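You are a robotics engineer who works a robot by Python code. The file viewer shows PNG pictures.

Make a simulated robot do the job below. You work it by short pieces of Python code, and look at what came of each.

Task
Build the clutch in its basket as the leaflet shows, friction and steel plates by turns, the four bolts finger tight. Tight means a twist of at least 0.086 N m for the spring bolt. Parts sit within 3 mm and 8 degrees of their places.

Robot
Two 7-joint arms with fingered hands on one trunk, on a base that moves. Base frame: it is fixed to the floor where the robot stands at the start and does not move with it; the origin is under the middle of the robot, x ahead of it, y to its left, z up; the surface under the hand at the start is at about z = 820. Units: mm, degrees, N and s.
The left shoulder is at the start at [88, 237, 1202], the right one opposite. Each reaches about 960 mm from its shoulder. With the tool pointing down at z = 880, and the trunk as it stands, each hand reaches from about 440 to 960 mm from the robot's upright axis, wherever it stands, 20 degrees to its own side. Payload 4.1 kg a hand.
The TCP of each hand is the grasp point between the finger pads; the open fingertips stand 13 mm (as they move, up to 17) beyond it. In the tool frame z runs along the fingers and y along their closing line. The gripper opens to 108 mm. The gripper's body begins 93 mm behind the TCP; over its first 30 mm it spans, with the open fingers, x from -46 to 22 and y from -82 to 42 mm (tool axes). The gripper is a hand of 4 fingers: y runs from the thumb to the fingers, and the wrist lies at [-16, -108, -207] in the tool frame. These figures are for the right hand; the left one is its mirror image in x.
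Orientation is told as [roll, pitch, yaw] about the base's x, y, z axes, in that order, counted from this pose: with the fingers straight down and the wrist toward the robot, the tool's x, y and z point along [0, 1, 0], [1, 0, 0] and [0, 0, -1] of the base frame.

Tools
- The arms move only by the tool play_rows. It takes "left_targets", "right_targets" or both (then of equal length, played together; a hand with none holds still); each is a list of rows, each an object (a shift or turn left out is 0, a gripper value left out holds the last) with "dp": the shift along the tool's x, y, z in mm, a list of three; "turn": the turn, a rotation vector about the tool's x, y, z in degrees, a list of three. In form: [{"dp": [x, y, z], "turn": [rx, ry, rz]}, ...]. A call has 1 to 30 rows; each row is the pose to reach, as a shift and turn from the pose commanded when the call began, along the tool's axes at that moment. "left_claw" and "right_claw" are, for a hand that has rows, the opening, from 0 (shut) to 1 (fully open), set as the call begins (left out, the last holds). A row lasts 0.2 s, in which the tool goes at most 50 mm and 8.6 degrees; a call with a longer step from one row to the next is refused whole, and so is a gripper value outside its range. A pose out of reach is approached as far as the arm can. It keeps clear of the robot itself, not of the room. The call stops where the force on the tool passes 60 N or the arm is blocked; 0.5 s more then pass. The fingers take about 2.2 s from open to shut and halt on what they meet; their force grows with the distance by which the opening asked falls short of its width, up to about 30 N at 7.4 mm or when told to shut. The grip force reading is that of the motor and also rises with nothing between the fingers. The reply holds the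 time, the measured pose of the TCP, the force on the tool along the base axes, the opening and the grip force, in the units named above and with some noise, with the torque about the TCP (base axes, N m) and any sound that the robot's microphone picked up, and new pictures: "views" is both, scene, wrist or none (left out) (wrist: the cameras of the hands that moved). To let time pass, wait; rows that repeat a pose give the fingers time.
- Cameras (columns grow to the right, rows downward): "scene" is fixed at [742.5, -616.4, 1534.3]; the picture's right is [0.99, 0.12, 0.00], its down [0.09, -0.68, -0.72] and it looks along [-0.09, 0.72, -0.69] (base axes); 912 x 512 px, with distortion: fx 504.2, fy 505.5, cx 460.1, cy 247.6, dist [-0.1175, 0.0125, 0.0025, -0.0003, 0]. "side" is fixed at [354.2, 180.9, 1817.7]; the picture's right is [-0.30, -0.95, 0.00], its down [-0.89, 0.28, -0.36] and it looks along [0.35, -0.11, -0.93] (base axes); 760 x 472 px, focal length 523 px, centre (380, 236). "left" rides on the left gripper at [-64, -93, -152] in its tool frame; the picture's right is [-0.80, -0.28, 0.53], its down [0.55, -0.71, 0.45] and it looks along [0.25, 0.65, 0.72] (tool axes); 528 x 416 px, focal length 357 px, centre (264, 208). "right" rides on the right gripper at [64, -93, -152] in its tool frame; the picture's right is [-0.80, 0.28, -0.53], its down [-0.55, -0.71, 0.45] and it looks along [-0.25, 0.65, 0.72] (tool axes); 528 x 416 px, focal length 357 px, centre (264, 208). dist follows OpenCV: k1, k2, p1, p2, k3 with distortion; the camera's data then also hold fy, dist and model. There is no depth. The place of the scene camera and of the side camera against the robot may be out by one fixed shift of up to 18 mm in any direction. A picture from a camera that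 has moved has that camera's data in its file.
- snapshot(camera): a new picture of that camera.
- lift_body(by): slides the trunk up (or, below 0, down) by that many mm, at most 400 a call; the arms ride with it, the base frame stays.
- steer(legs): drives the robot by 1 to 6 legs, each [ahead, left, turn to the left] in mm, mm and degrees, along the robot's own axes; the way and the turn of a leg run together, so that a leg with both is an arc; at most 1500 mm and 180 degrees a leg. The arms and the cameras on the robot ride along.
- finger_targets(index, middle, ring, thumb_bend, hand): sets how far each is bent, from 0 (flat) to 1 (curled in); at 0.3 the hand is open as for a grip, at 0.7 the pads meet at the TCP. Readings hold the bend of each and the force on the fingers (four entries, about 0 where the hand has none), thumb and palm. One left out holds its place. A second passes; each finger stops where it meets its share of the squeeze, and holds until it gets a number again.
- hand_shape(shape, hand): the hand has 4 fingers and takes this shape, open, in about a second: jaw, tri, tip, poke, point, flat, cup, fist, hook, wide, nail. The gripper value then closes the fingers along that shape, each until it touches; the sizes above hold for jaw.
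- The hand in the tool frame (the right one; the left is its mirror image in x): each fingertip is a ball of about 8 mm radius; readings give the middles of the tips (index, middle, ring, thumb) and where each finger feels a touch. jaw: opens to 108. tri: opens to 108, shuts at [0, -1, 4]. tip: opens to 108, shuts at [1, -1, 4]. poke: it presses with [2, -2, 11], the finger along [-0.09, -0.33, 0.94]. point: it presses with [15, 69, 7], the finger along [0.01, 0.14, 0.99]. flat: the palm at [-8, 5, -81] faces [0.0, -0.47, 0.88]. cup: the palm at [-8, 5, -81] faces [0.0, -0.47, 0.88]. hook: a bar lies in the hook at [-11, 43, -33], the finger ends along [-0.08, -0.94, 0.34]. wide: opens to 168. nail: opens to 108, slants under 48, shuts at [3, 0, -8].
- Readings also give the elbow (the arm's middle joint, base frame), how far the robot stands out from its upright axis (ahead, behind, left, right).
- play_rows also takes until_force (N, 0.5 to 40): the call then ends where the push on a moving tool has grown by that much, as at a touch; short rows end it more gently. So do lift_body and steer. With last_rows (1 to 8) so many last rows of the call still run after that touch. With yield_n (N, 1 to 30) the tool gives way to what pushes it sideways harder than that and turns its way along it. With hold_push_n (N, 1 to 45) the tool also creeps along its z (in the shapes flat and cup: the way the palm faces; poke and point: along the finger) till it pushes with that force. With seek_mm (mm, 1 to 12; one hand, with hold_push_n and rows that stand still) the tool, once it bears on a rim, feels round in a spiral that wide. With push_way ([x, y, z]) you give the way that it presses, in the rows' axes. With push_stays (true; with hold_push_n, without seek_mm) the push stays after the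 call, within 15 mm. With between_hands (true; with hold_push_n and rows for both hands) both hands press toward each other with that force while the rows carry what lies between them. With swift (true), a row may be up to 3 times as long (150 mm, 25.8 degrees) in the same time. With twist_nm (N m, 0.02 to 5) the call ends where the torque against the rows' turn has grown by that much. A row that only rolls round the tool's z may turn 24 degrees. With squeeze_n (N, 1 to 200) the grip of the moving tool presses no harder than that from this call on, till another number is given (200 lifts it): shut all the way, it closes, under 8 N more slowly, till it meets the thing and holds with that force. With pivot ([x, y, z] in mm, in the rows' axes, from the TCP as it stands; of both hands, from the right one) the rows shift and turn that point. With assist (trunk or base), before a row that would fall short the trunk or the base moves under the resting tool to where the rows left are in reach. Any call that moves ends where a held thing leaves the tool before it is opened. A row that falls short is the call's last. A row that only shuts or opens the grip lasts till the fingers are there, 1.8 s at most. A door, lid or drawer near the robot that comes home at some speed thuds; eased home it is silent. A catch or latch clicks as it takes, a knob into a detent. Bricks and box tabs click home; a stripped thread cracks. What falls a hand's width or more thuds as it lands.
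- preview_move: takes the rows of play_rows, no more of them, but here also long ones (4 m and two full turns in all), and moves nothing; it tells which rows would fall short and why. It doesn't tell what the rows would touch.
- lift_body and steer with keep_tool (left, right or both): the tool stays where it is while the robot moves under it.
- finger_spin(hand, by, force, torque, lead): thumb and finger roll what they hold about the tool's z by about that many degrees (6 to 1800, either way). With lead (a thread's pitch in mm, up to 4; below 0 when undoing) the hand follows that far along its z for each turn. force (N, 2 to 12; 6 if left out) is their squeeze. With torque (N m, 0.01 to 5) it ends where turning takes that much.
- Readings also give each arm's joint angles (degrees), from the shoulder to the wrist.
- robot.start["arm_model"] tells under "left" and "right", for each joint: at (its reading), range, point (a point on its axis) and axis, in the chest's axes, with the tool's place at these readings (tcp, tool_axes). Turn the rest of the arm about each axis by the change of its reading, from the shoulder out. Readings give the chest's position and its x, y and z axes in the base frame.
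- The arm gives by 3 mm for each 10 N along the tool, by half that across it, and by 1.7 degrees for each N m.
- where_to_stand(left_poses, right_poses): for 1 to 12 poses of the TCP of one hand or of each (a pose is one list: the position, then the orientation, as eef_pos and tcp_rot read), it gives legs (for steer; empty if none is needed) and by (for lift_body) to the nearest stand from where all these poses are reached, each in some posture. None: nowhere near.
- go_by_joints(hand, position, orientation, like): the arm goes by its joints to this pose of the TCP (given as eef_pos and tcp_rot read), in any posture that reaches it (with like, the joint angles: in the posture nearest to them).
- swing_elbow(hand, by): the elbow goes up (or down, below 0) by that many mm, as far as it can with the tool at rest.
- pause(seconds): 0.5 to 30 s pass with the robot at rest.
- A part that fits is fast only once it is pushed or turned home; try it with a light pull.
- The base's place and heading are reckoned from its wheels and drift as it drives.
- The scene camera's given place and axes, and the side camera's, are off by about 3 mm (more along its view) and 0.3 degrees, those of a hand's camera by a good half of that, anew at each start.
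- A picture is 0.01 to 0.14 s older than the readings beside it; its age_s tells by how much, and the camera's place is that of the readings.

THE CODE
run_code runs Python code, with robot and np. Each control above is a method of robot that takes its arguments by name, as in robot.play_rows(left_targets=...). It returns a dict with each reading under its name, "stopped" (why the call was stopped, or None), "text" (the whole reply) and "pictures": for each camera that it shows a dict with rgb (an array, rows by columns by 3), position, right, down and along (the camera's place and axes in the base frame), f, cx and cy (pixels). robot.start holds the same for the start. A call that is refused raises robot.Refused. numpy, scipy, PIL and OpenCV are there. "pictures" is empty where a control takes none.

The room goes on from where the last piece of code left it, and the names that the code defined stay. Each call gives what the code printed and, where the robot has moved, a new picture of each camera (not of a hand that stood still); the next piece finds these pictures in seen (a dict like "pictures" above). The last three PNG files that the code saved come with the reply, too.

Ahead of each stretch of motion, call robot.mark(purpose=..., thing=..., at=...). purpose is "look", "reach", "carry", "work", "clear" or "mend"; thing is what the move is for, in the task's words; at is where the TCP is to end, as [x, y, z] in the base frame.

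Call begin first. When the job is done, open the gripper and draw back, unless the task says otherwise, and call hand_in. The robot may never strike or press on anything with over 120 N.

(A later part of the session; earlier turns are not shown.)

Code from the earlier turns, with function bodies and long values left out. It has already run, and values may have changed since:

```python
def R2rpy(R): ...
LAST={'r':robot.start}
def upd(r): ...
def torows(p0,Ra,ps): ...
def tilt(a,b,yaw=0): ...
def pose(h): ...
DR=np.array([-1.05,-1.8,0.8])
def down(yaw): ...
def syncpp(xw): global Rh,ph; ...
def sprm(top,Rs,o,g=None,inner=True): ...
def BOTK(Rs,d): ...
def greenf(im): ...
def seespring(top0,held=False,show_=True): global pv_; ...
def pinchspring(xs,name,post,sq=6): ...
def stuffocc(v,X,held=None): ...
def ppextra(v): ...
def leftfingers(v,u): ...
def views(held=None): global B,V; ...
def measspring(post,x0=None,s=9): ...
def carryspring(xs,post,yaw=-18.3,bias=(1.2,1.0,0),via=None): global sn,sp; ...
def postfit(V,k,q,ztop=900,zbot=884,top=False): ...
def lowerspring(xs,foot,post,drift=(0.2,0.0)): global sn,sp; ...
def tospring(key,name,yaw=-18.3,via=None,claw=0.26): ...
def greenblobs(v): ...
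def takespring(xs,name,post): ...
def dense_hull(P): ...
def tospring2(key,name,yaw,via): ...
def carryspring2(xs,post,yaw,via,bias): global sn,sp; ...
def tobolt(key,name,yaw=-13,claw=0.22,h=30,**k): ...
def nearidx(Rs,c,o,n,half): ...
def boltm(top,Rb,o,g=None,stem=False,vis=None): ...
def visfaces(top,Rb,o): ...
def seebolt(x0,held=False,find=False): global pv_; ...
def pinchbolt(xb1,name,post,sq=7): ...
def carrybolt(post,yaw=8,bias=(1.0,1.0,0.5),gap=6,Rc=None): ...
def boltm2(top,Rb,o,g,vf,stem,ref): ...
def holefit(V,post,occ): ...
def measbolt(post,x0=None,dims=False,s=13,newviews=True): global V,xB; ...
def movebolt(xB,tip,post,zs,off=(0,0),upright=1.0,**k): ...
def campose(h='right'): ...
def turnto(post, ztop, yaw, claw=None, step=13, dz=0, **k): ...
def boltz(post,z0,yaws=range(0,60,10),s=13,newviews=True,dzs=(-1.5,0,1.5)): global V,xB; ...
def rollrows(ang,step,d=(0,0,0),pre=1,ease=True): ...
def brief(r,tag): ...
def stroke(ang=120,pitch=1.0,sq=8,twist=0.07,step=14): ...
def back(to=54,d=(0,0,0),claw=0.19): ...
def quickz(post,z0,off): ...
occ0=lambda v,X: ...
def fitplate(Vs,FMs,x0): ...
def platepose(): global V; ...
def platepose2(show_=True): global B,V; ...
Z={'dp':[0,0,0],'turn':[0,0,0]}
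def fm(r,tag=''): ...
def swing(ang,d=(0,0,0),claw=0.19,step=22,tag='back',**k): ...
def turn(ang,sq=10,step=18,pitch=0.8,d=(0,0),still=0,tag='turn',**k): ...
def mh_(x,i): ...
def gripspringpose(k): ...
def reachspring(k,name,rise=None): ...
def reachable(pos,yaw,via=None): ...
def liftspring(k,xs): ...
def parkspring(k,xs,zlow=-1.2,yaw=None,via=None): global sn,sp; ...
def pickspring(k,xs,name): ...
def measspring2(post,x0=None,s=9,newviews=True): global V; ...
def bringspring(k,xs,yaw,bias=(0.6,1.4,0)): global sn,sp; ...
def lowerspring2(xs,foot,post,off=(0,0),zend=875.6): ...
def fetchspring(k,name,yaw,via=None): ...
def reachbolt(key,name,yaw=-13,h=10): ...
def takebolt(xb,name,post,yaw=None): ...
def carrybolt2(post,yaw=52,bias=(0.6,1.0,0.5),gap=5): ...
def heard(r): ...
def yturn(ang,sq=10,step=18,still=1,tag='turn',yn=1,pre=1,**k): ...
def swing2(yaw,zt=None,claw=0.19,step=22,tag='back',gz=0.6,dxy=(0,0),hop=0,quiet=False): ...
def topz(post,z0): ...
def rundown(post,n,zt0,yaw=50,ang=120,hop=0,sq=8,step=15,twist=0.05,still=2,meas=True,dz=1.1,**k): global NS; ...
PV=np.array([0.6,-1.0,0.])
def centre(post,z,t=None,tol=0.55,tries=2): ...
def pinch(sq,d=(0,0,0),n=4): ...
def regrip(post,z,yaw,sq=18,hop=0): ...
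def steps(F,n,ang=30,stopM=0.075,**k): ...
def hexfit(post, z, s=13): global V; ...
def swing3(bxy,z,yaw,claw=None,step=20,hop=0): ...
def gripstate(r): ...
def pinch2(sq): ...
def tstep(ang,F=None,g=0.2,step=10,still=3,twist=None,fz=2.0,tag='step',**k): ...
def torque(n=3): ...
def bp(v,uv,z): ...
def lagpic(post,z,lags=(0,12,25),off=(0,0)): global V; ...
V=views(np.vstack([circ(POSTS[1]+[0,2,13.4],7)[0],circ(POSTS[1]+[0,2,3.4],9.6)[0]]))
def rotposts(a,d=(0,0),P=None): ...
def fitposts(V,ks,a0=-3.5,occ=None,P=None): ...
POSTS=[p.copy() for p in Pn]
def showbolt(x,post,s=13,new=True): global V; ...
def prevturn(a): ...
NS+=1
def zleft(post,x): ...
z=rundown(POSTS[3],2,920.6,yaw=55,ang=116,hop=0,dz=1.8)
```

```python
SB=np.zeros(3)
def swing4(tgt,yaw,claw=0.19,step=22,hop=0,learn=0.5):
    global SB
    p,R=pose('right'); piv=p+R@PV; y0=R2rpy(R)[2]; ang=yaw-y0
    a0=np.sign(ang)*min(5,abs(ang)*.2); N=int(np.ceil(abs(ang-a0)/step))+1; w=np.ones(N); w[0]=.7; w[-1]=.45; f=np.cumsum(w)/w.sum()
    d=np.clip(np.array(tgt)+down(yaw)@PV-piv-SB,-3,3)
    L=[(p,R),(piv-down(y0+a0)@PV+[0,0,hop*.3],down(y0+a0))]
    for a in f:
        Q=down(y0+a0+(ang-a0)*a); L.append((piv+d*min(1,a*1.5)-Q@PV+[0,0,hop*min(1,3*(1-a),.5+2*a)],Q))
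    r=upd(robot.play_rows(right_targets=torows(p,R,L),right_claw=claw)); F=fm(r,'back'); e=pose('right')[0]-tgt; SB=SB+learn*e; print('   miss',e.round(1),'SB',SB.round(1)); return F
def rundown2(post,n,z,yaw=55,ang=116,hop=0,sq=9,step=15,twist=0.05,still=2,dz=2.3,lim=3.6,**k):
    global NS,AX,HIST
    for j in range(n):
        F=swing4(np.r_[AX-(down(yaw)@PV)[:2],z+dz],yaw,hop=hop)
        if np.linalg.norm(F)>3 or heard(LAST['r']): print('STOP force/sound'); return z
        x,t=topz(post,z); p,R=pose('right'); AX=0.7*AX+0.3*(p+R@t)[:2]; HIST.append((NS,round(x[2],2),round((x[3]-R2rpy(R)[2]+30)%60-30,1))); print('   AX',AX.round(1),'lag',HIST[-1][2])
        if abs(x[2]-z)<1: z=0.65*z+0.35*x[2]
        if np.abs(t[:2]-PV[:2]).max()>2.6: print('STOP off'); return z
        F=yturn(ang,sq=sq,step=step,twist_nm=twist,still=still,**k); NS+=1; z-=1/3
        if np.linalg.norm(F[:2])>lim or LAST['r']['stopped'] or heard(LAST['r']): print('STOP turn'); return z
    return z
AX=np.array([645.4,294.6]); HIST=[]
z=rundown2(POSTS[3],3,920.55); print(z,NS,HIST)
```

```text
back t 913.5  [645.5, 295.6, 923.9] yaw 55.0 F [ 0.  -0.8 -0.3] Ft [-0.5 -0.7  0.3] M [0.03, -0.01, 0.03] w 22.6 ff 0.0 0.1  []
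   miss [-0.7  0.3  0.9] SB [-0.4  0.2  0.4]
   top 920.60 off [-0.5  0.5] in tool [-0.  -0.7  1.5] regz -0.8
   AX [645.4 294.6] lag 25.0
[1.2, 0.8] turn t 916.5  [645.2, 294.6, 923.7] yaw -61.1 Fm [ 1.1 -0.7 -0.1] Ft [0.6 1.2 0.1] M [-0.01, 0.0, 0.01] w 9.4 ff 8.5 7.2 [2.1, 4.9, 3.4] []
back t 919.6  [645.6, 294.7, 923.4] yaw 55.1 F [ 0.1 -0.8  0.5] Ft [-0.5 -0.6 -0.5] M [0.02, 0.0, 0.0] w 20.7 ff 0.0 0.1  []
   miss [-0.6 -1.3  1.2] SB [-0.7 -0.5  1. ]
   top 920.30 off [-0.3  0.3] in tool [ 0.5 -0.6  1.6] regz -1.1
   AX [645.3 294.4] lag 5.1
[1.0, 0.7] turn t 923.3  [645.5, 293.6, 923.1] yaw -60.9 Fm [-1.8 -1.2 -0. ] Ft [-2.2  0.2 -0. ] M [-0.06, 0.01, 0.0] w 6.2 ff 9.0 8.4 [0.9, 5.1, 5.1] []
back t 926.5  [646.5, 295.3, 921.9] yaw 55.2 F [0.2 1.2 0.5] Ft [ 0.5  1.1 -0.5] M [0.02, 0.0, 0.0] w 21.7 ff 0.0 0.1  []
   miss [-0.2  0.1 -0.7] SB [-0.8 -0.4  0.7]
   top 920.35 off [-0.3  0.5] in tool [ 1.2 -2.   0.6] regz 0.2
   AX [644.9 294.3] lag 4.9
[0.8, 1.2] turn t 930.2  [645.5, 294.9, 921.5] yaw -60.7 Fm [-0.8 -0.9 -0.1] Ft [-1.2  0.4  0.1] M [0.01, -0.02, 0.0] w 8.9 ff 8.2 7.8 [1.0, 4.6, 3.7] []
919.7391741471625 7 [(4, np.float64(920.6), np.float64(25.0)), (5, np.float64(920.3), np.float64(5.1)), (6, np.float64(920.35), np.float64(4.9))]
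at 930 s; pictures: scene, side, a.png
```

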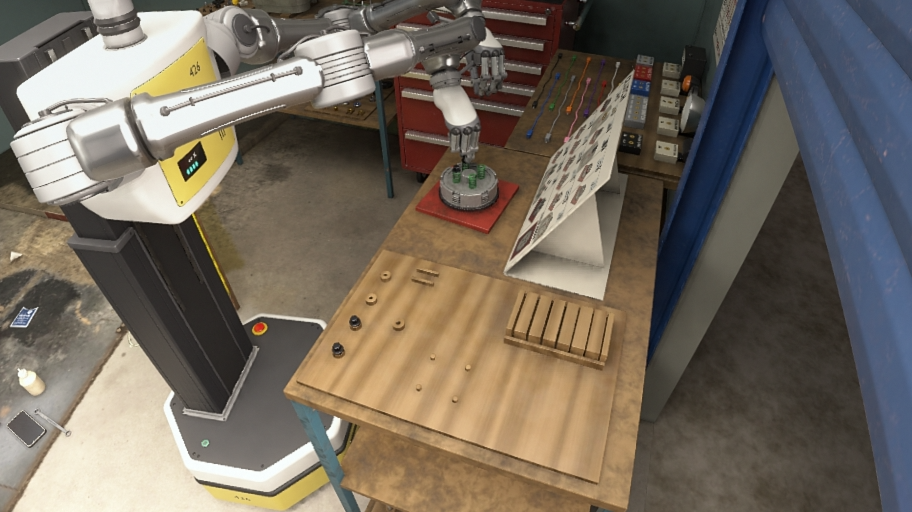

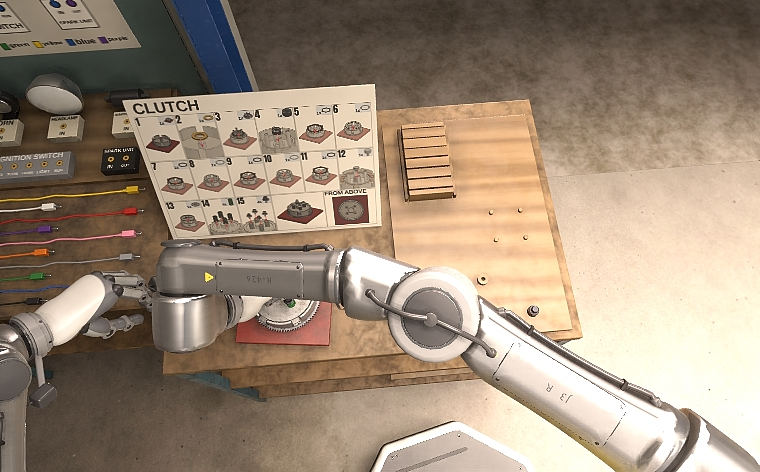

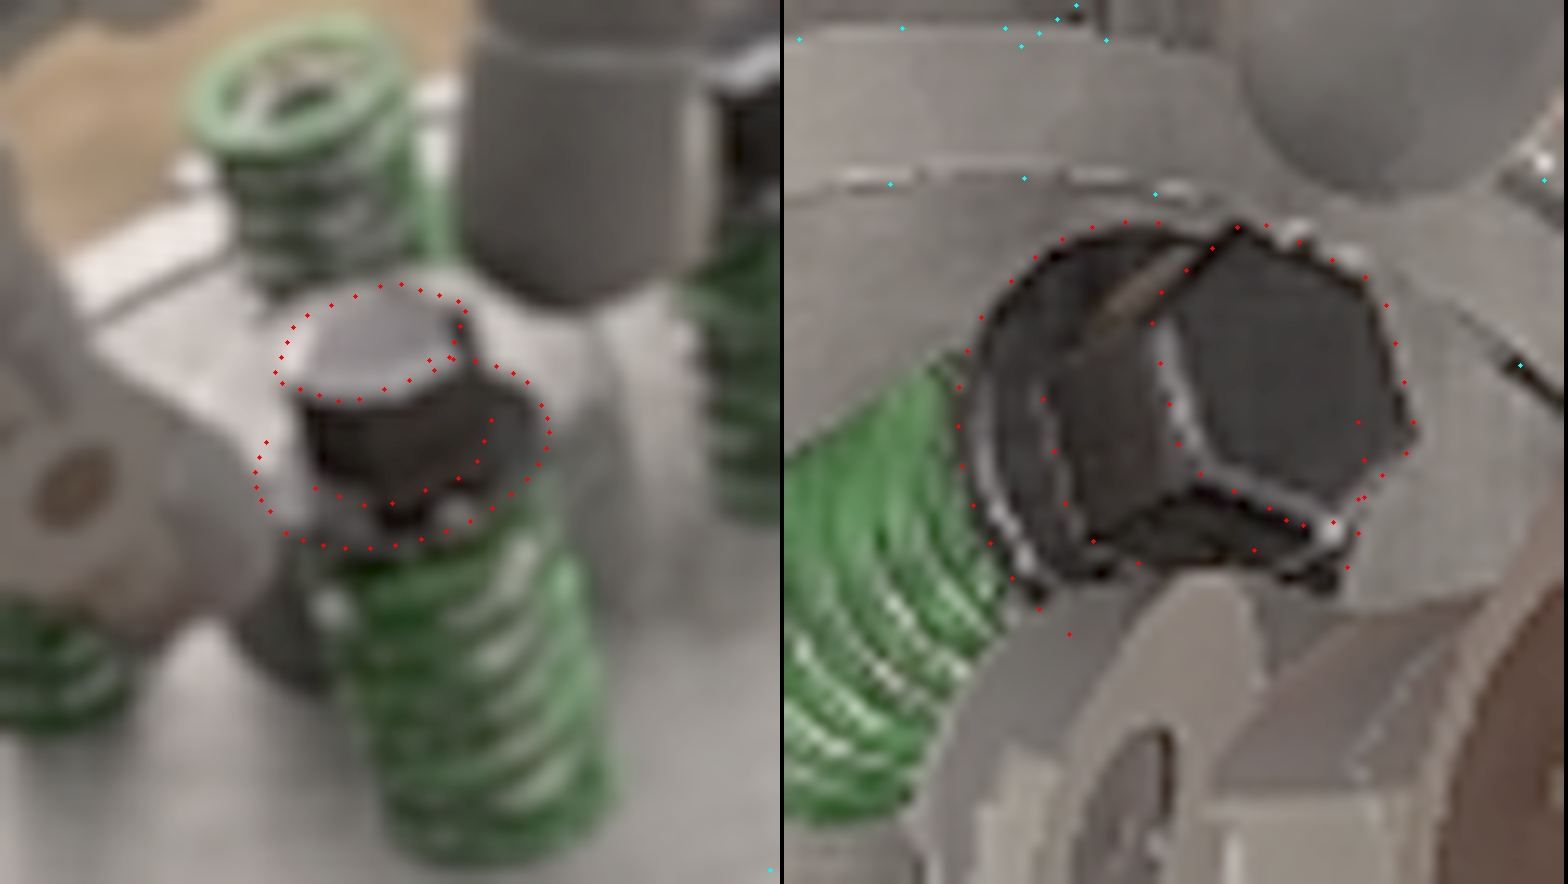

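```python
z=rundown2(POSTS[3],6,z); print(z,NS,[(a,float(b),float(c)) for a,b,c in HIST])
```

```text
back t 933.3  [646.0, 294.8, 923.1] yaw 55.1 F [ 0.3  0.3 -0.3] Ft [-0.1  0.4  0.3] M [0.0, -0.03, 0.02] w 21.8 ff 0.1 0.0  []
   miss [ 0.5 -0.8  0.2] SB [-0.5 -0.8  0.8]
   top 919.84 off [-0.2  0.3] in tool [ 0.7 -0.7  1.4] regz -0.2
   AX [645.1 294.1] lag 19.7
[1.4, 1.1] turn t 936.6  [643.6, 294.2, 921.5] yaw -61.4 Fm [-2.  1. -0.] Ft [-1.3 -1.9  0. ] M [0.01, -0.01, 0.02] w 9.1 ff 6.5 7.7 [0.8, 5.9, 4.3] []
back t 939.8  [646.6, 294.9, 920.8] yaw 55.3 F [-0.1 -0.2 -0.4] Ft [-0.  -0.2  0.4] M [-0.01, 0.0, 0.0] w 21.5 ff 0.1 0.0  []
   miss [ 0.8 -0.2 -0.8] SB [-0.2 -0.9  0.4]
   top 919.66 off [-0.5  0.5] in tool [ 1.6 -1.   0.3] regz -0.2
   AX [645.1 294.2] lag 11.7
[0.7, 1.2] turn t 942.8  [644.5, 292.9, 921.2] yaw -60.9 Fm [-2.2 -0.5  0.1] Ft [-2.2 -0.7 -0.1] M [0.01, 0.03, 0.05] w 11.5 ff 6.5 7.9 [-0.6, 5.0, 4.2] []
back t 945.9  [646.6, 295.3, 922.6] yaw 55.4 F [ 0.4 -0.3 -0.4] Ft [-0.5 -0.   0.4] M [0.01, 0.01, 0.0] w 23.2 ff 0.0 0.0  []
   miss [0.1 0.8 0.8] SB [-0.1 -0.5  0.8]
   top 919.11 off [-0.3  0.4] in tool [ 0.8 -1.3  1.8] regz -0.6
   AX [645.  294.4] lag 19.8
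[1.4, 0.8] turn t 949.3  [645.6, 294.2, 921.5] yaw -61.1 Fm [-0.6 -0.3  0.1] Ft [-0.7 -0.  -0.1] M [-0.01, 0.01, 0.05] w 9.5 ff 7.0 7.8 [0.6, 5.8, 4.1] []
back t 952.4  [646.3, 294.7, 921.0] yaw 55.2 F [-0.1  0.5  0.2] Ft [ 0.4  0.4 -0.2] M [-0.03, -0.02, 0.06] w 19.9 ff 0.0 0.1  []
   miss [ 0.6 -0.1 -0.3] SB [ 0.2 -0.6  0.7]
   top 918.62 off [-0.2  0.4] in tool [ 0.9 -0.6  0.6] regz -0.8
   AX [645.2 294.5] lag 18.8
[0.9, 1.1] turn t 955.9  [644.6, 293.6, 920.0] yaw -60.8 Fm [-1.4  0.9 -0.1] Ft [-0.8 -1.5  0.1] M [0.03, -0.01, -0.01] w 9.8 ff 5.1 6.7 [-0.4, 5.7, 3.4] []
back t 959.0  [647.1, 295.1, 920.2] yaw 55.1 F [0.2 1.  0.6] Ft [ 0.4  0.9 -0.6] M [-0.04, 0.01, -0.01] w 20.9 ff 0.0 0.0  []
   miss [ 0.7 -0.3 -0.4] SB [ 0.5 -0.8  0.5]
   top 918.28 off [-0.4  0.4] in tool [ 1.4 -1.2  0.7] regz -0.5
   AX [645.1 294.5] lag 18.4
[1.0, 1.2] turn t 962.3  [645.4, 294.0, 921.2] yaw -61.0 Fm [-1.1  0.9  0.3] Ft [-0.5 -1.3 -0.3] M [0.0, -0.01, 0.01] w 5.7 ff 6.9 8.8 [0.1, 6.4, 4.0] []
back t 965.6  [643.2, 294.7, 918.7] yaw 54.9 F [0.5 0.1 0.5] Ft [-0.4  0.4 -0.5] M [0.02, -0.05, -0.03] w 20.4 ff 0.0 0.0  []
   miss [-1.5 -1.  -0.8] SB [-0.2 -1.3  0.1]
   top 918.21 off [-0.4  0.5] in tool [-0.7  0.5 -0.3] regz -0.9
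   AX [645.3 294.4] lag 15.0
[1.4, 0.8] turn t 969.1  [645.5, 294.1, 919.9] yaw -61.0 Fm [0.4 0.3 0. ] Ft [ 0.5 -0.   0. ] M [-0.06, 0.02, 0.0] w 8.8 ff 7.7 7.6 [0.4, 4.9, 4.0] []
917.7627500153167 13 [(4, 920.6, 25.0), (5, 920.3, 5.1), (6, 920.35, 4.9), (7, 919.84, 19.7), (8, 919.66, 11.7), (9, 919.11, 19.8), (10, 918.62, 18.8), (11, 918.28, 18.4), (12, 918.21, 15.0)]
at 969 s; pictures: scene, side, a.png
```

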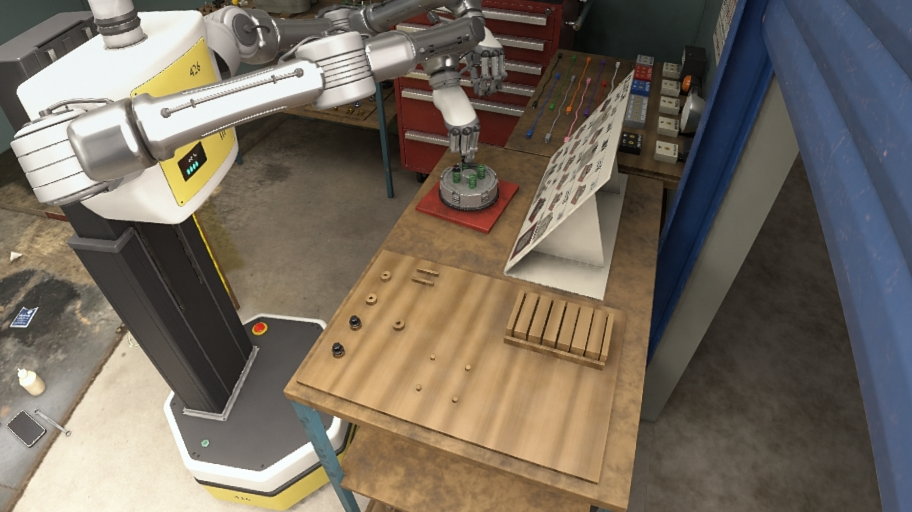

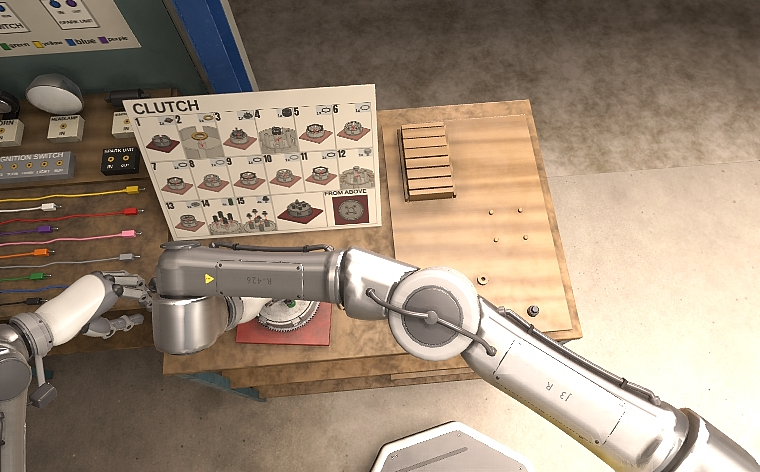

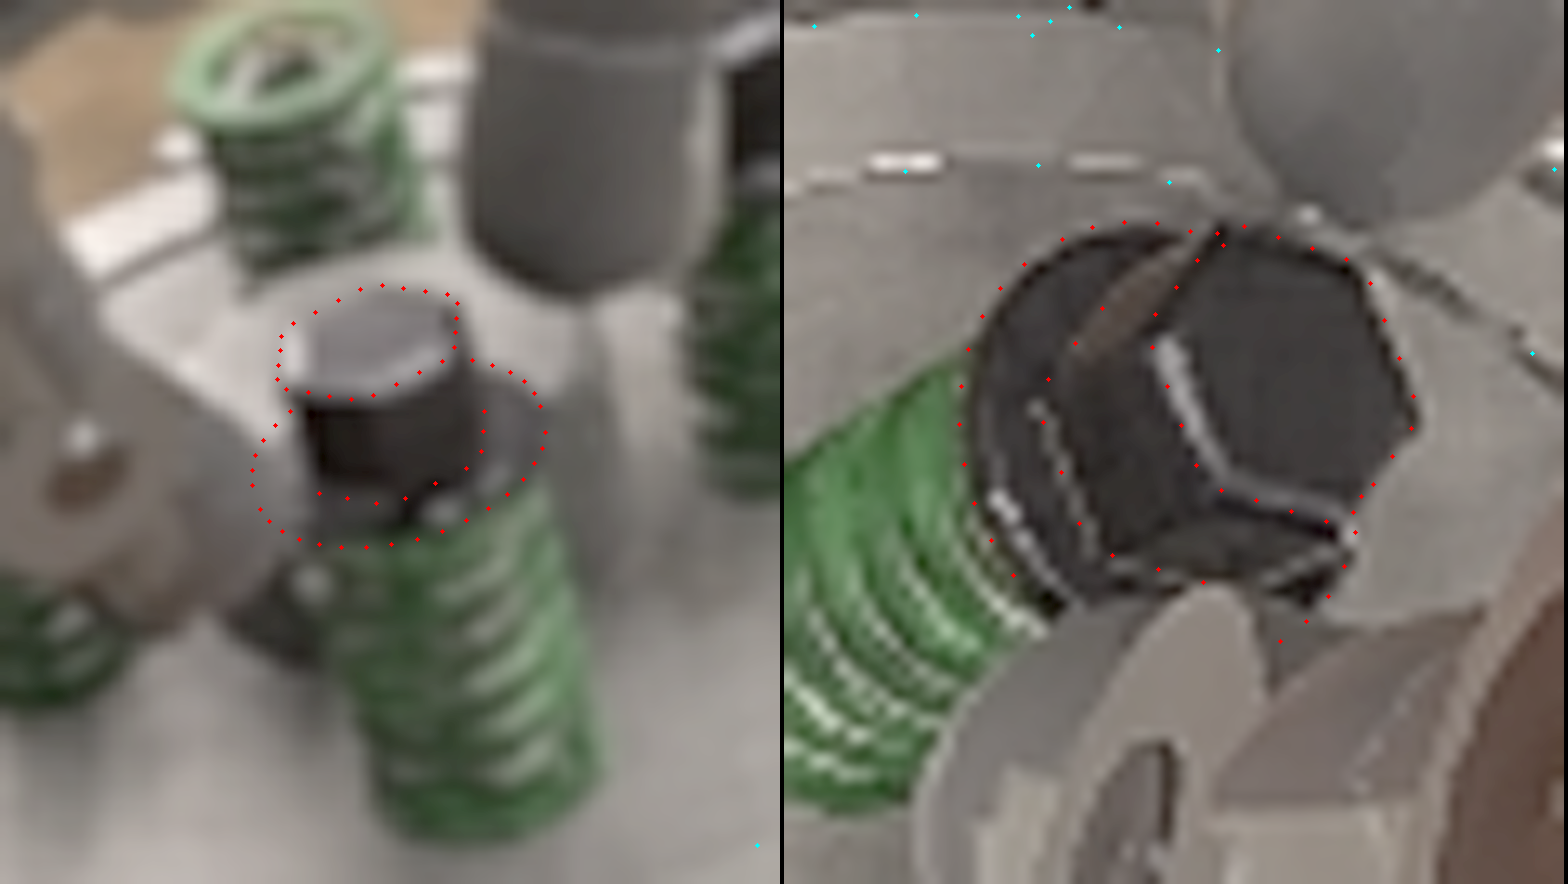

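```python
z=rundown2(POSTS[3],1,z,dz=2.5); print(z,NS)
x1_,_=topz(POSTS[1],916.4)
```

```text
back t 972.2  [645.0, 295.2, 921.2] yaw 55.3 F [ 0.7 -0.9  0.3] Ft [-1.1 -0.3 -0.3] M [0.02, 0.01, -0.03] w 20.7 ff 0.0 0.0  []
   miss [-1.5 -0.2  1.1] SB [-0.9 -1.4  0.6]
   top 917.95 off [-0.5  0.4] in tool [-0.3 -0.9  1.9] regz -0.7
   AX [645.1 294.2] lag 15.6
[1.2, 1.2] turn t 975.5  [646.1, 294.7, 922.0] yaw -61.0 Fm [ 0.  -0.8  0.2] Ft [-0.4  0.7 -0.2] M [0.0, 0.03, 0.03] w 7.9 ff 8.7 7.8 [-0.1, 5.7, 4.5] []
917.4949605578237 14
code73:22: RuntimeWarning: Mean of empty slice.
  return np.minimum(np.linalg.norm(f(u+.8*nn)-f(u-.8*nn),axis=1),40).mean()
numpy/_core/_methods.py:144: RuntimeWarning: invalid value encountered in scalar divide
  ret = ret.dtype.type(ret / rcount)
   top 915.43 off [-0.6 -0.7] in tool [-31.5  23.4   3.4] regz -1.0
at 975 s; pictures: scene, side, a.png
```

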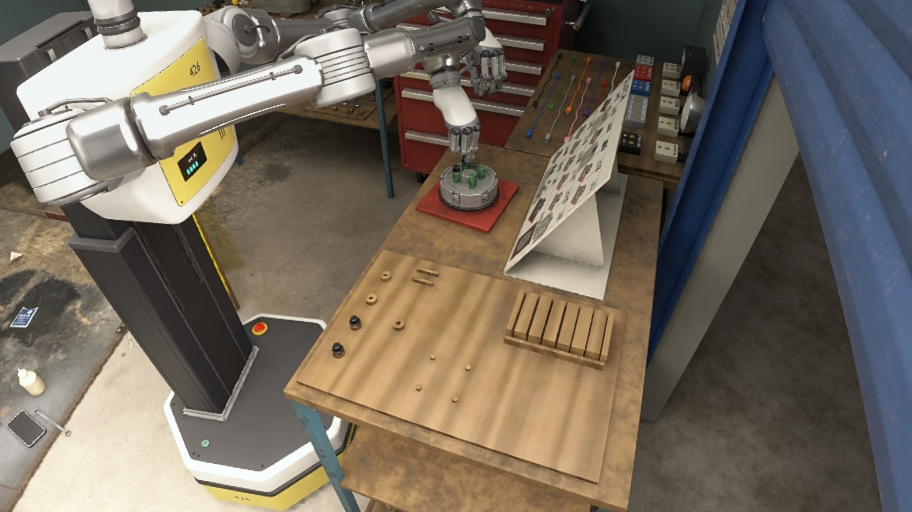

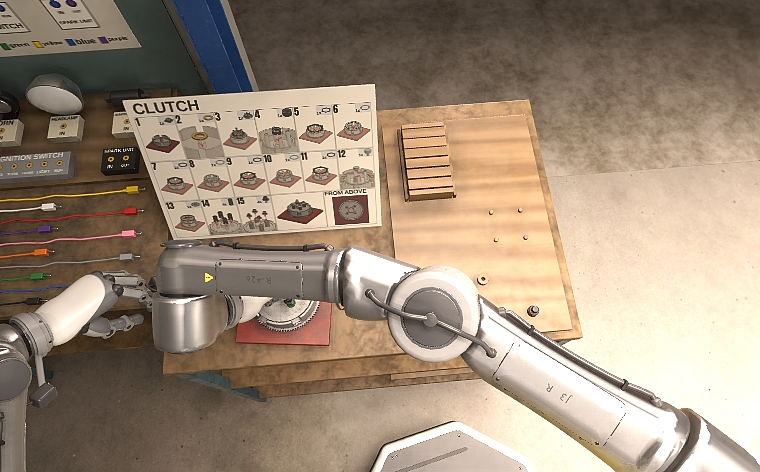

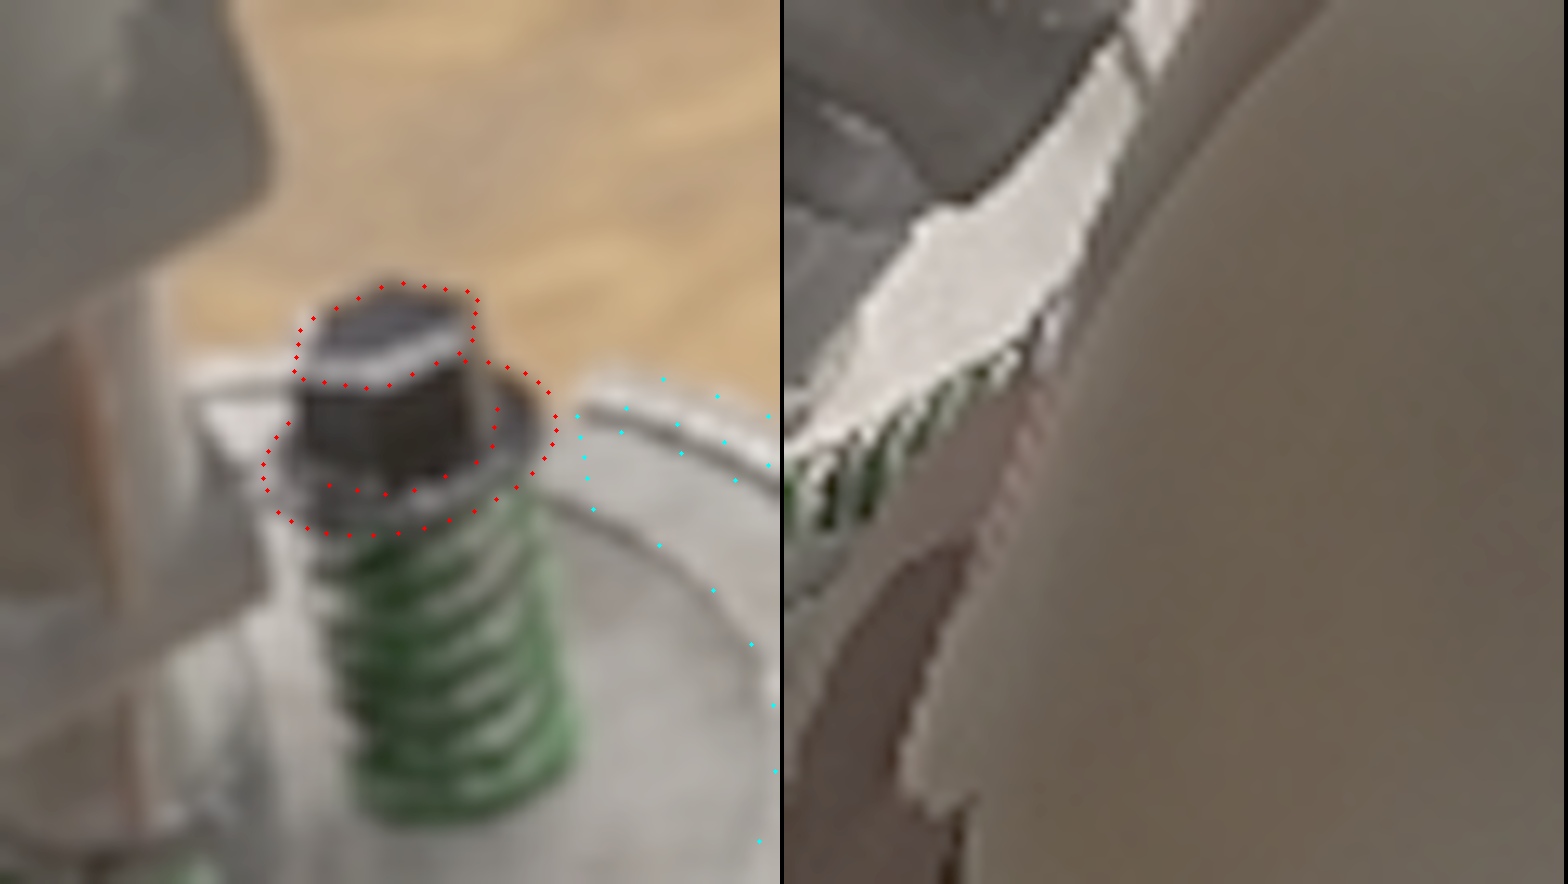

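```python
z=rundown2(POSTS[3],1,z,dz=2.3); print(z,NS)
if not LAST['r']['stopped']:
    F=swing4(np.r_[AX-(down(56)@PV)[:2],z+2.4],56); x,t=topz(POSTS[3],z); print('lag',(x[3]-56+30)%60-30)
```

```text
back t 978.6  [646.9, 295.6, 919.0] yaw 55.2 F [ 0.4 -0.1 -1.3] Ft [-0.4  0.2  1.3] M [0.01, -0.02, 0.03] w 23.5 ff 0.0 0.0  []
   miss [ 0.4  0.3 -1.6] SB [-0.7 -1.2 -0.2]
   top 917.34 off [-0.3  0.6] in tool [-0.1 -1.8  1.6] regz 1.5
   AX [645.2 294. ] lag 27.8
[0.8, 1.0] turn t 982.3  [645.0, 295.5, 918.7] yaw -60.8 Fm [ 0.3  0.1 -0.1] Ft [0.3 0.  0.1] M [-0.01, 0.01, 0.02] w 9.4 ff 8.1 7.6 [0.2, 6.3, 3.7] []
917.1090359363615 15
back t 985.4  [648.0, 294.4, 920.6] yaw 56.0 F [0.4 0.5 0.2] Ft [-0.1  0.6 -0.2] M [-0.01, -0.01, 0.01] w 21.9 ff 0.0 0.0  []
   miss [ 1.3 -0.8  0.9] SB [-0.  -1.6  0.3]
   top 917.03 off [-0.4  0.4] in tool [ 1.9 -1.1  1.9] regz -0.6
lag 17.917651015475535
at 985 s; pictures: scene, right, side, a.png
```

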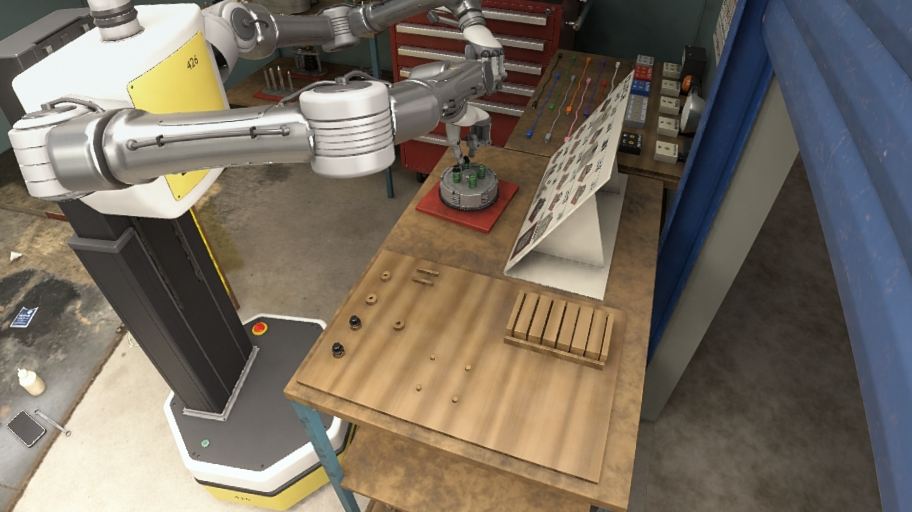

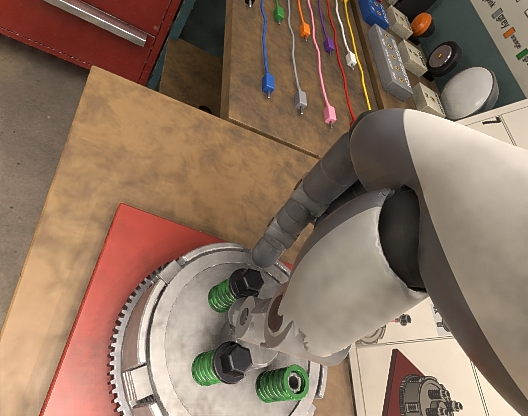

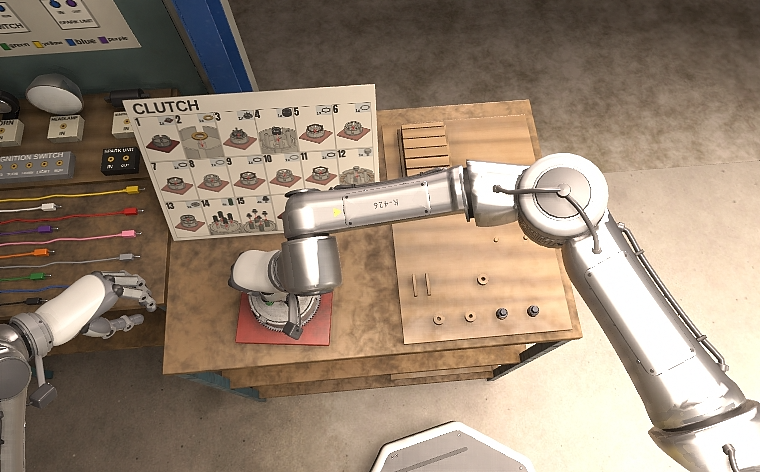

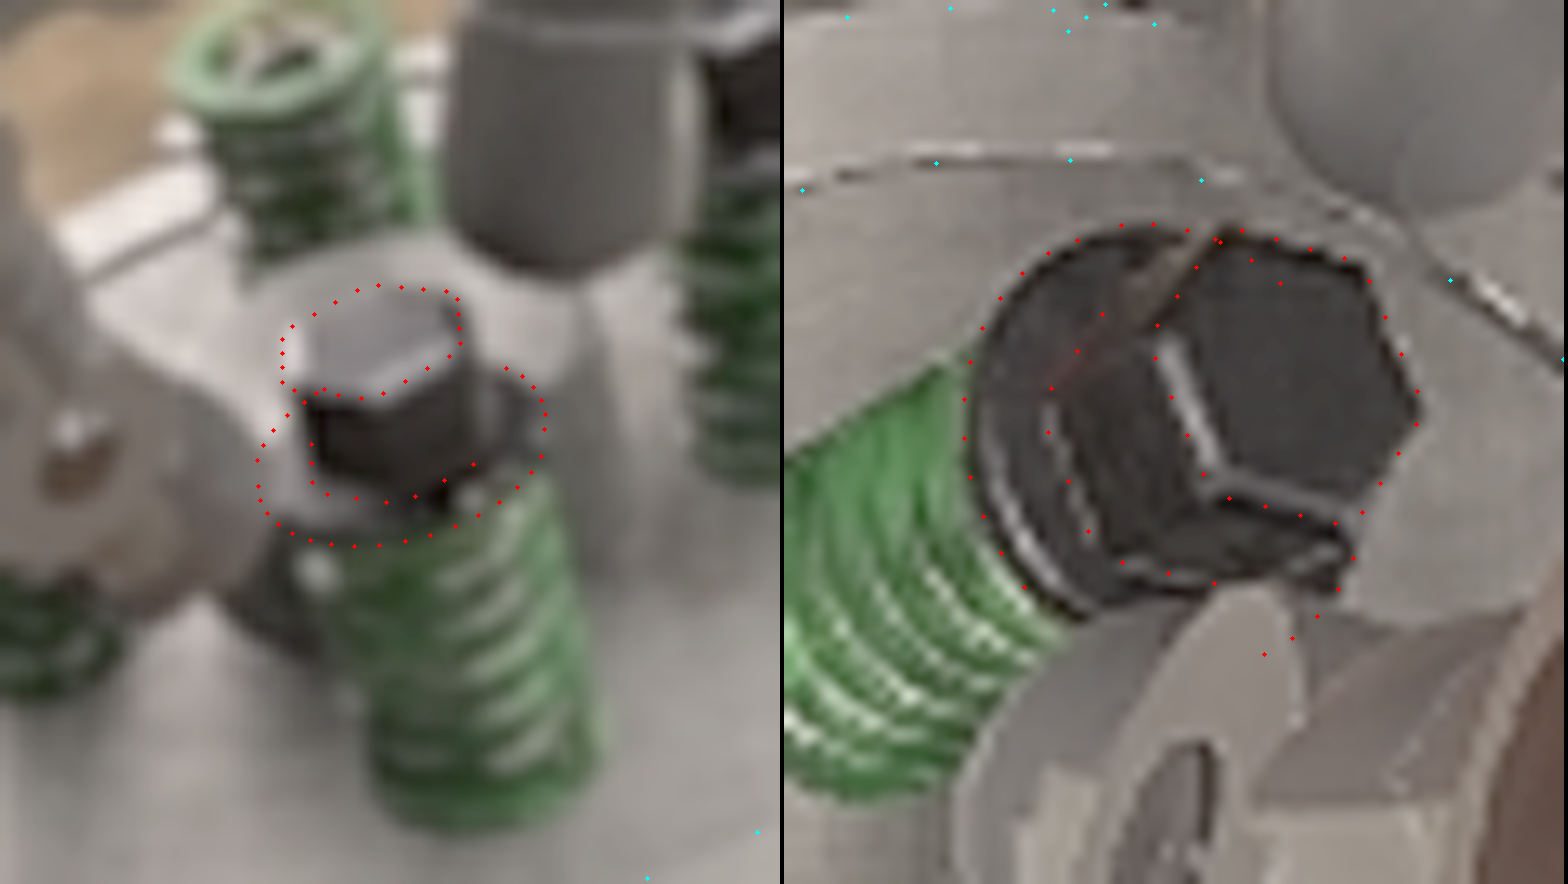

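```python
def pinch3(sq,d):
    row={'dp':np.round(d,2).tolist(),'turn':[0,0,0]}
    r=upd(robot.play_rows(right_targets=[row]*3,right_claw=0.0,squeeze_n=sq)); F=fm(r,'pinch')
    for j in range(3):
        if min(r['right_finger forces'][0],r['right_finger forces'][4])>0.8*sq: break
        r=upd(robot.play_rows(right_targets=[Z]*2)); F=fm(r,'wait')
    return F,gripstate(r)
def turnon(F,ymin=-61,ang=30,lim=3.5,mstop=0.055):
    # steps of a firm stroke, till the twist rises or the wrist's range ends
    while True:
        y=LAST['r']['right_tcp_rot'][2]; a=min(ang,y-ymin)
        if a<6: return F,'range'
        F,ok=tstep(a,F,step=8,still=2,fz=1.0); r=LAST['r']
        if heard(r): return F,'sound'
        if not ok: return F,'grip'
        if np.linalg.norm(F[:2])>lim: return F,'side'
        if r['right_moment'][2]>mstop: return F,'twist'
F,ok=pinch3(18,[0.9,0,0.7])
if ok and np.linalg.norm(F[:2])<3.5: F,why=turnon(F); print(why)
```

```text
pinch t 986.4  [646.0, 295.7, 920.6] yaw 55.8 Fm [ 0.1 -0.2  0.1] Ft [-0.2 -0.2 -0.1] M [0.0, -0.01, 0.0] w 9.8 ff 5.0 5.1 [0.1, 6.2, 4.5] []
wait t 987.3  [647.6, 295.3, 920.0] yaw 55.9 Fm [ 0.6 -0.5 -0.1] Ft [-0.8 -0.   0.1] M [-0.02, 0.01, -0.02] w 9.6 ff 15.8 16.2 [0.3, 5.6, 3.0] []
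        grip: span 11.8  x 0.3/2.2  z 3.0/3.6  ff 16/16 ok
step t 989.0  [646.4, 294.6, 918.6] yaw 25.8 Fm [-1.3  1.7  0.3] Ft [ 2.1 -0.4 -0.3] M [0.02, 0.02, 0.03] w 9.4 ff 16.7 16.6 [0.9, 5.8, 3.9] []
        grip: span 11.6  x 0.9/2.5  z 3.9/2.9  ff 17/17 ok
step t 990.7  [645.2, 294.6, 918.4] yaw -3.9 Fm [-1.4 -0.   0.3] Ft [-0.1 -1.4 -0.3] M [0.02, 0.0, 0.03] w 9.5 ff 16.2 17.3 [0.8, 6.7, 4.8] []
        grip: span 12.8  x 0.8/2.6  z 4.8/3.8  ff 16/17 ok
step t 992.4  [646.1, 293.4, 920.2] yaw -34.4 Fm [-0.4  2.3  0.3] Ft [ 1.7 -1.6 -0.3] M [0.03, -0.01, 0.09] w 9.6 ff 16.1 17.6 [0.4, 5.3, 3.6] []
        grip: span 11.9  x 0.4/2.3  z 3.6/3.1  ff 16/18 ok
twist
at 992 s; pictures: scene, right, side
```

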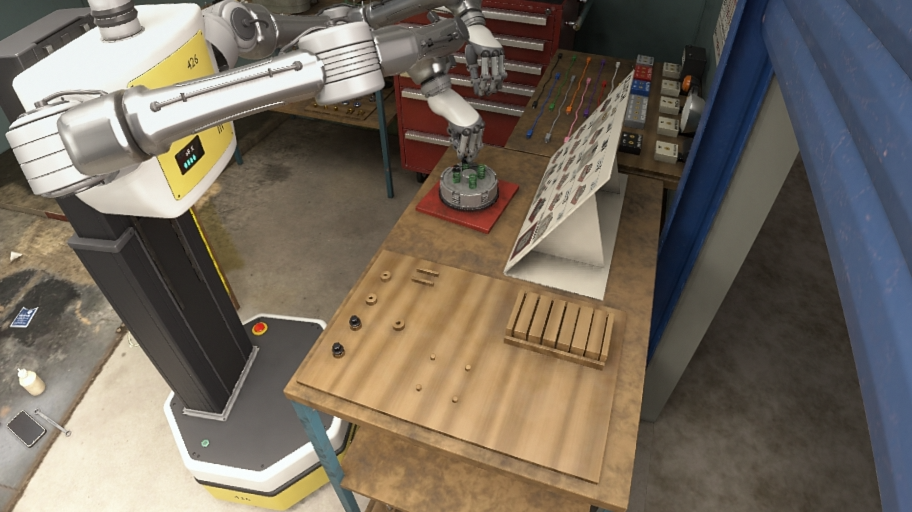

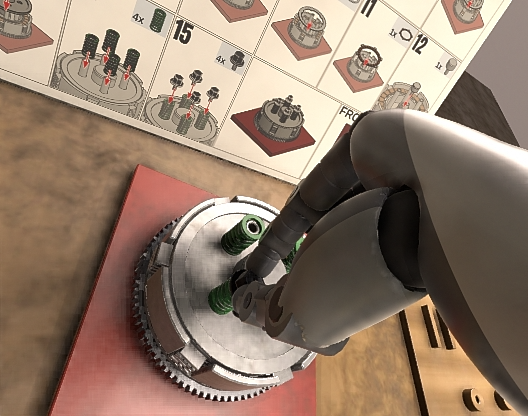

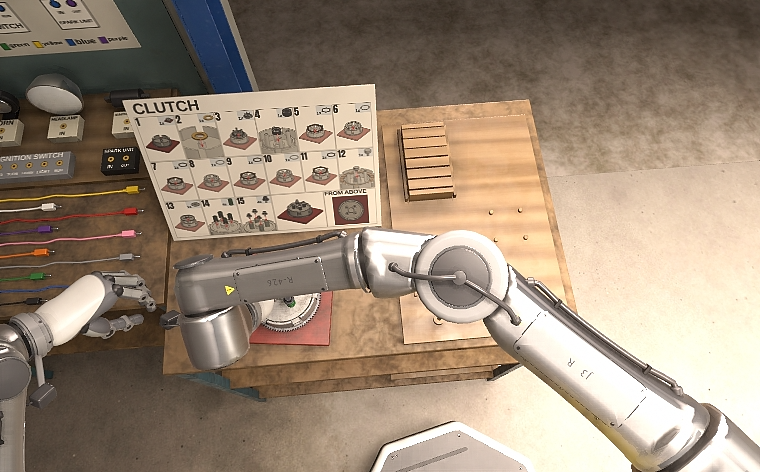

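```python
F,ok=tstep(14,F,step=5,still=2,fz=1.0,right_claw=0.0,squeeze_n=25); m=torque(2)
lagpic(POSTS[3],916.6,off=np.array([-0.3,0.4]))
```

```text
step t 993.9  [644.7, 295.0, 919.0] yaw -48.3 Fm [-0.7  0.7  1.7] Ft [-0.  -1.  -1.7] M [-0.01, -0.02, 0.08] w 9.0 ff 23.2 24.2 [0.2, 6.6, 4.3] []
        grip: span 13.2  x 0.2/1.5  z 4.3/2.2  ff 23/24 ok
        Mz [0.08, 0.07, 0.06] mean 0.070 t 995.3
at 995 s; pictures: scene, right, side, a.png
```

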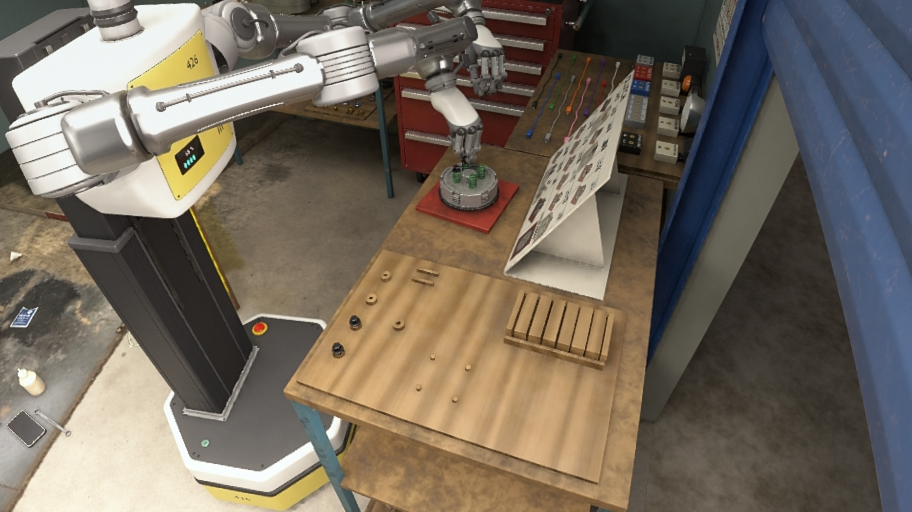

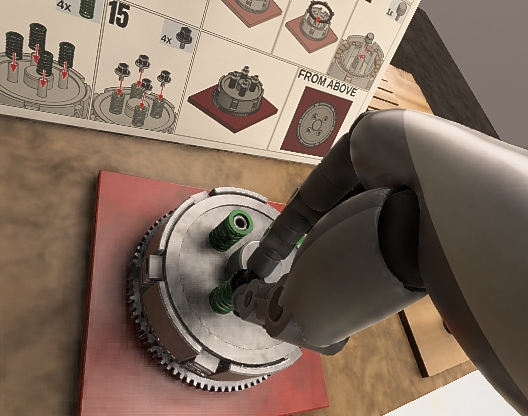

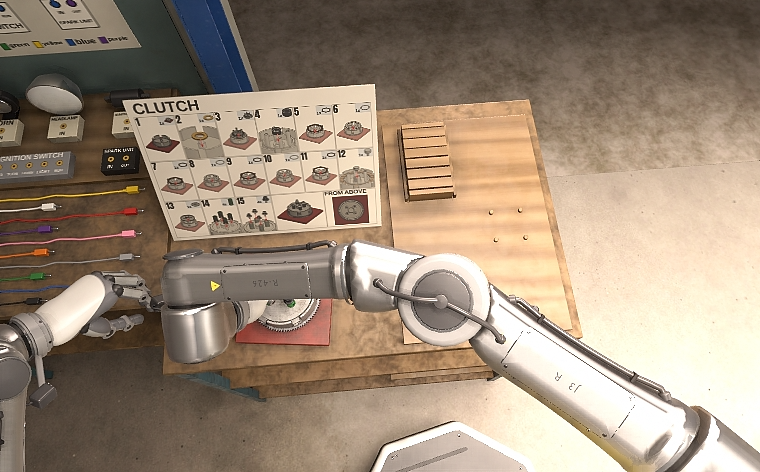

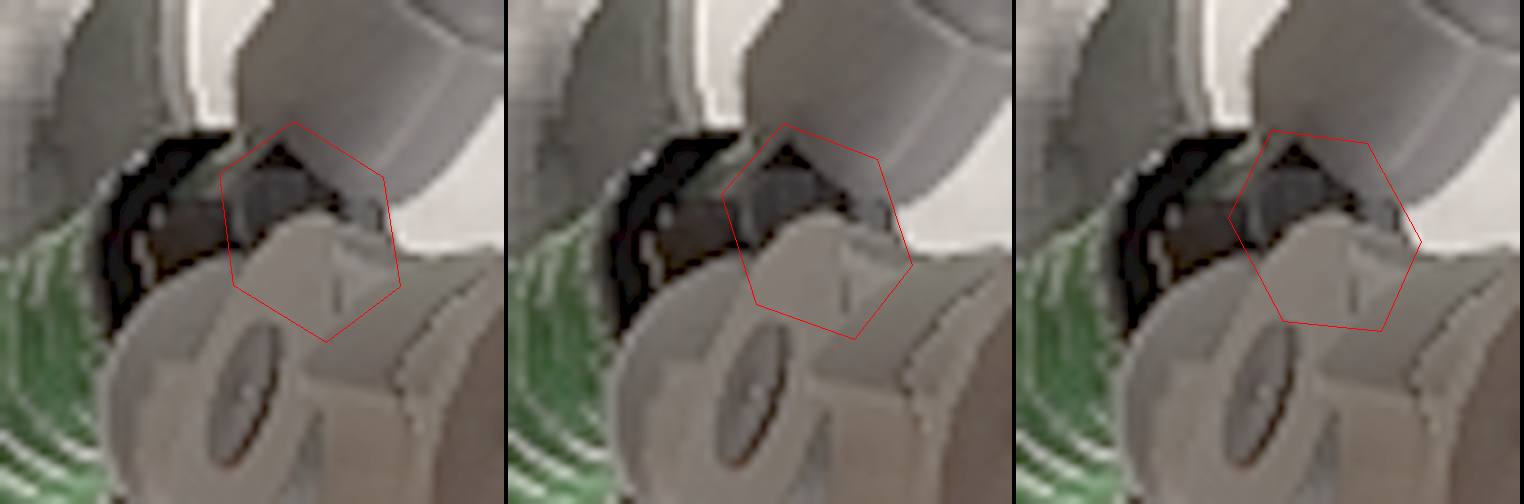

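```python
res={a:prevturn(a) for a in (14,17,19,21,23)}; print({a:t[:40] for a,t in res.items()})
a=max(a for a,t in res.items() if t.startswith('every'))-2
F=np.array(LAST['r']['right_mean force']); F,ok=tstep(a,F,step=6,still=2,fz=1.0); m=torque(3)
```

```text
{14: 'every row is in reach', 17: 'every row is in reach', 19: 'every row is in reach', 21: 'right hand would fall short: row 10 (row', 23: 'right hand would fall short: row 8, 9, 1'}
step t 997.2  [644.3, 295.0, 919.1] yaw -65.2 Fm [0.6 0.4 0.1] Ft [ 0.8 -0.1 -0.1] M [-0.06, -0.02, 0.13] w 8.9 ff 24.2 24.6 [-0.4, 5.6, 2.7] []
        grip: span 12.4  x -0.4/2.1  z 2.7/2.6  ff 24/25 ok
        Mz [0.13, 0.14, 0.09, 0.12] mean 0.120 t 999.3
at 999 s; pictures: scene, right, side
```

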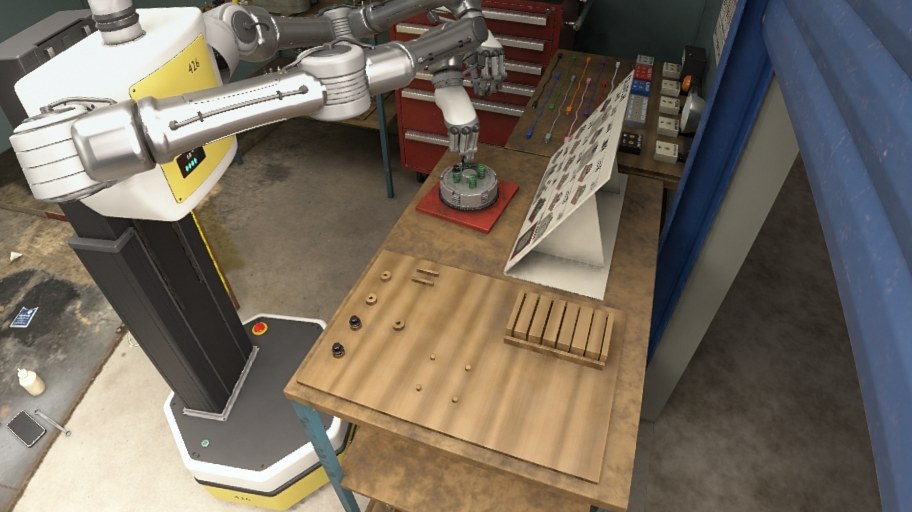

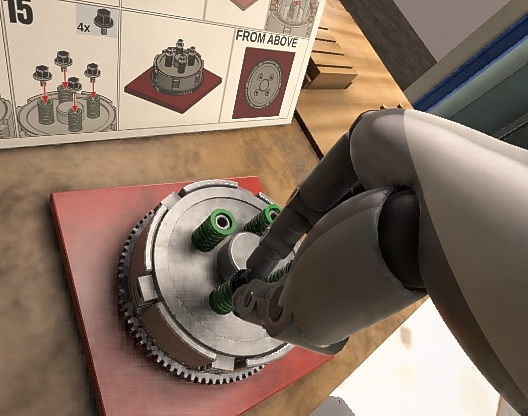

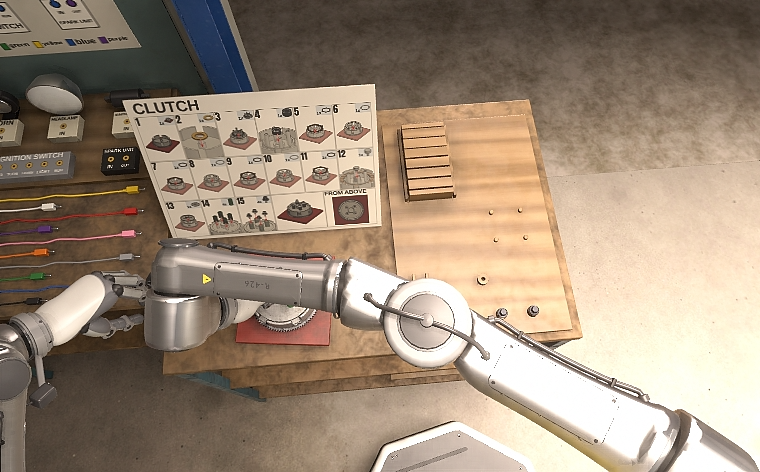

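```python
p,R=pose('right'); pv=(p+R@[0.85,-1,0])[:2]; print(pv,AX); ax=(pv+AX)/2
SBk=SB.copy(); SB=SB*0.4
F=swing4(np.r_[ax-(down(5)@PV)[:2],916.6+2.4],5,step=18); x,t=topz(POSTS[3],916.6); print('lag',(x[3]-5+30)%60-30); SB=SBk
```

```text
[644.80387295 295.717773  ] [645.20693785 293.95344312]
back t 1002.0  [646.7, 293.7, 919.6] yaw 5.4 F [ 0.6 -0.7 -0.6] Ft [-0.8  0.5  0.6] M [0.01, 0.01, -0.02] w 22.8 ff 0.0 0.1  []
   miss [ 0.7 -1.1  0.3] SB [ 0.3 -1.2  0.3]
   top 916.62 off [-0.3  0. ] in tool [ 1.4 -0.9  1.3] regz -0.7
lag -1.062457007284788
at 1002 s; pictures: scene, right, side, a.png
```

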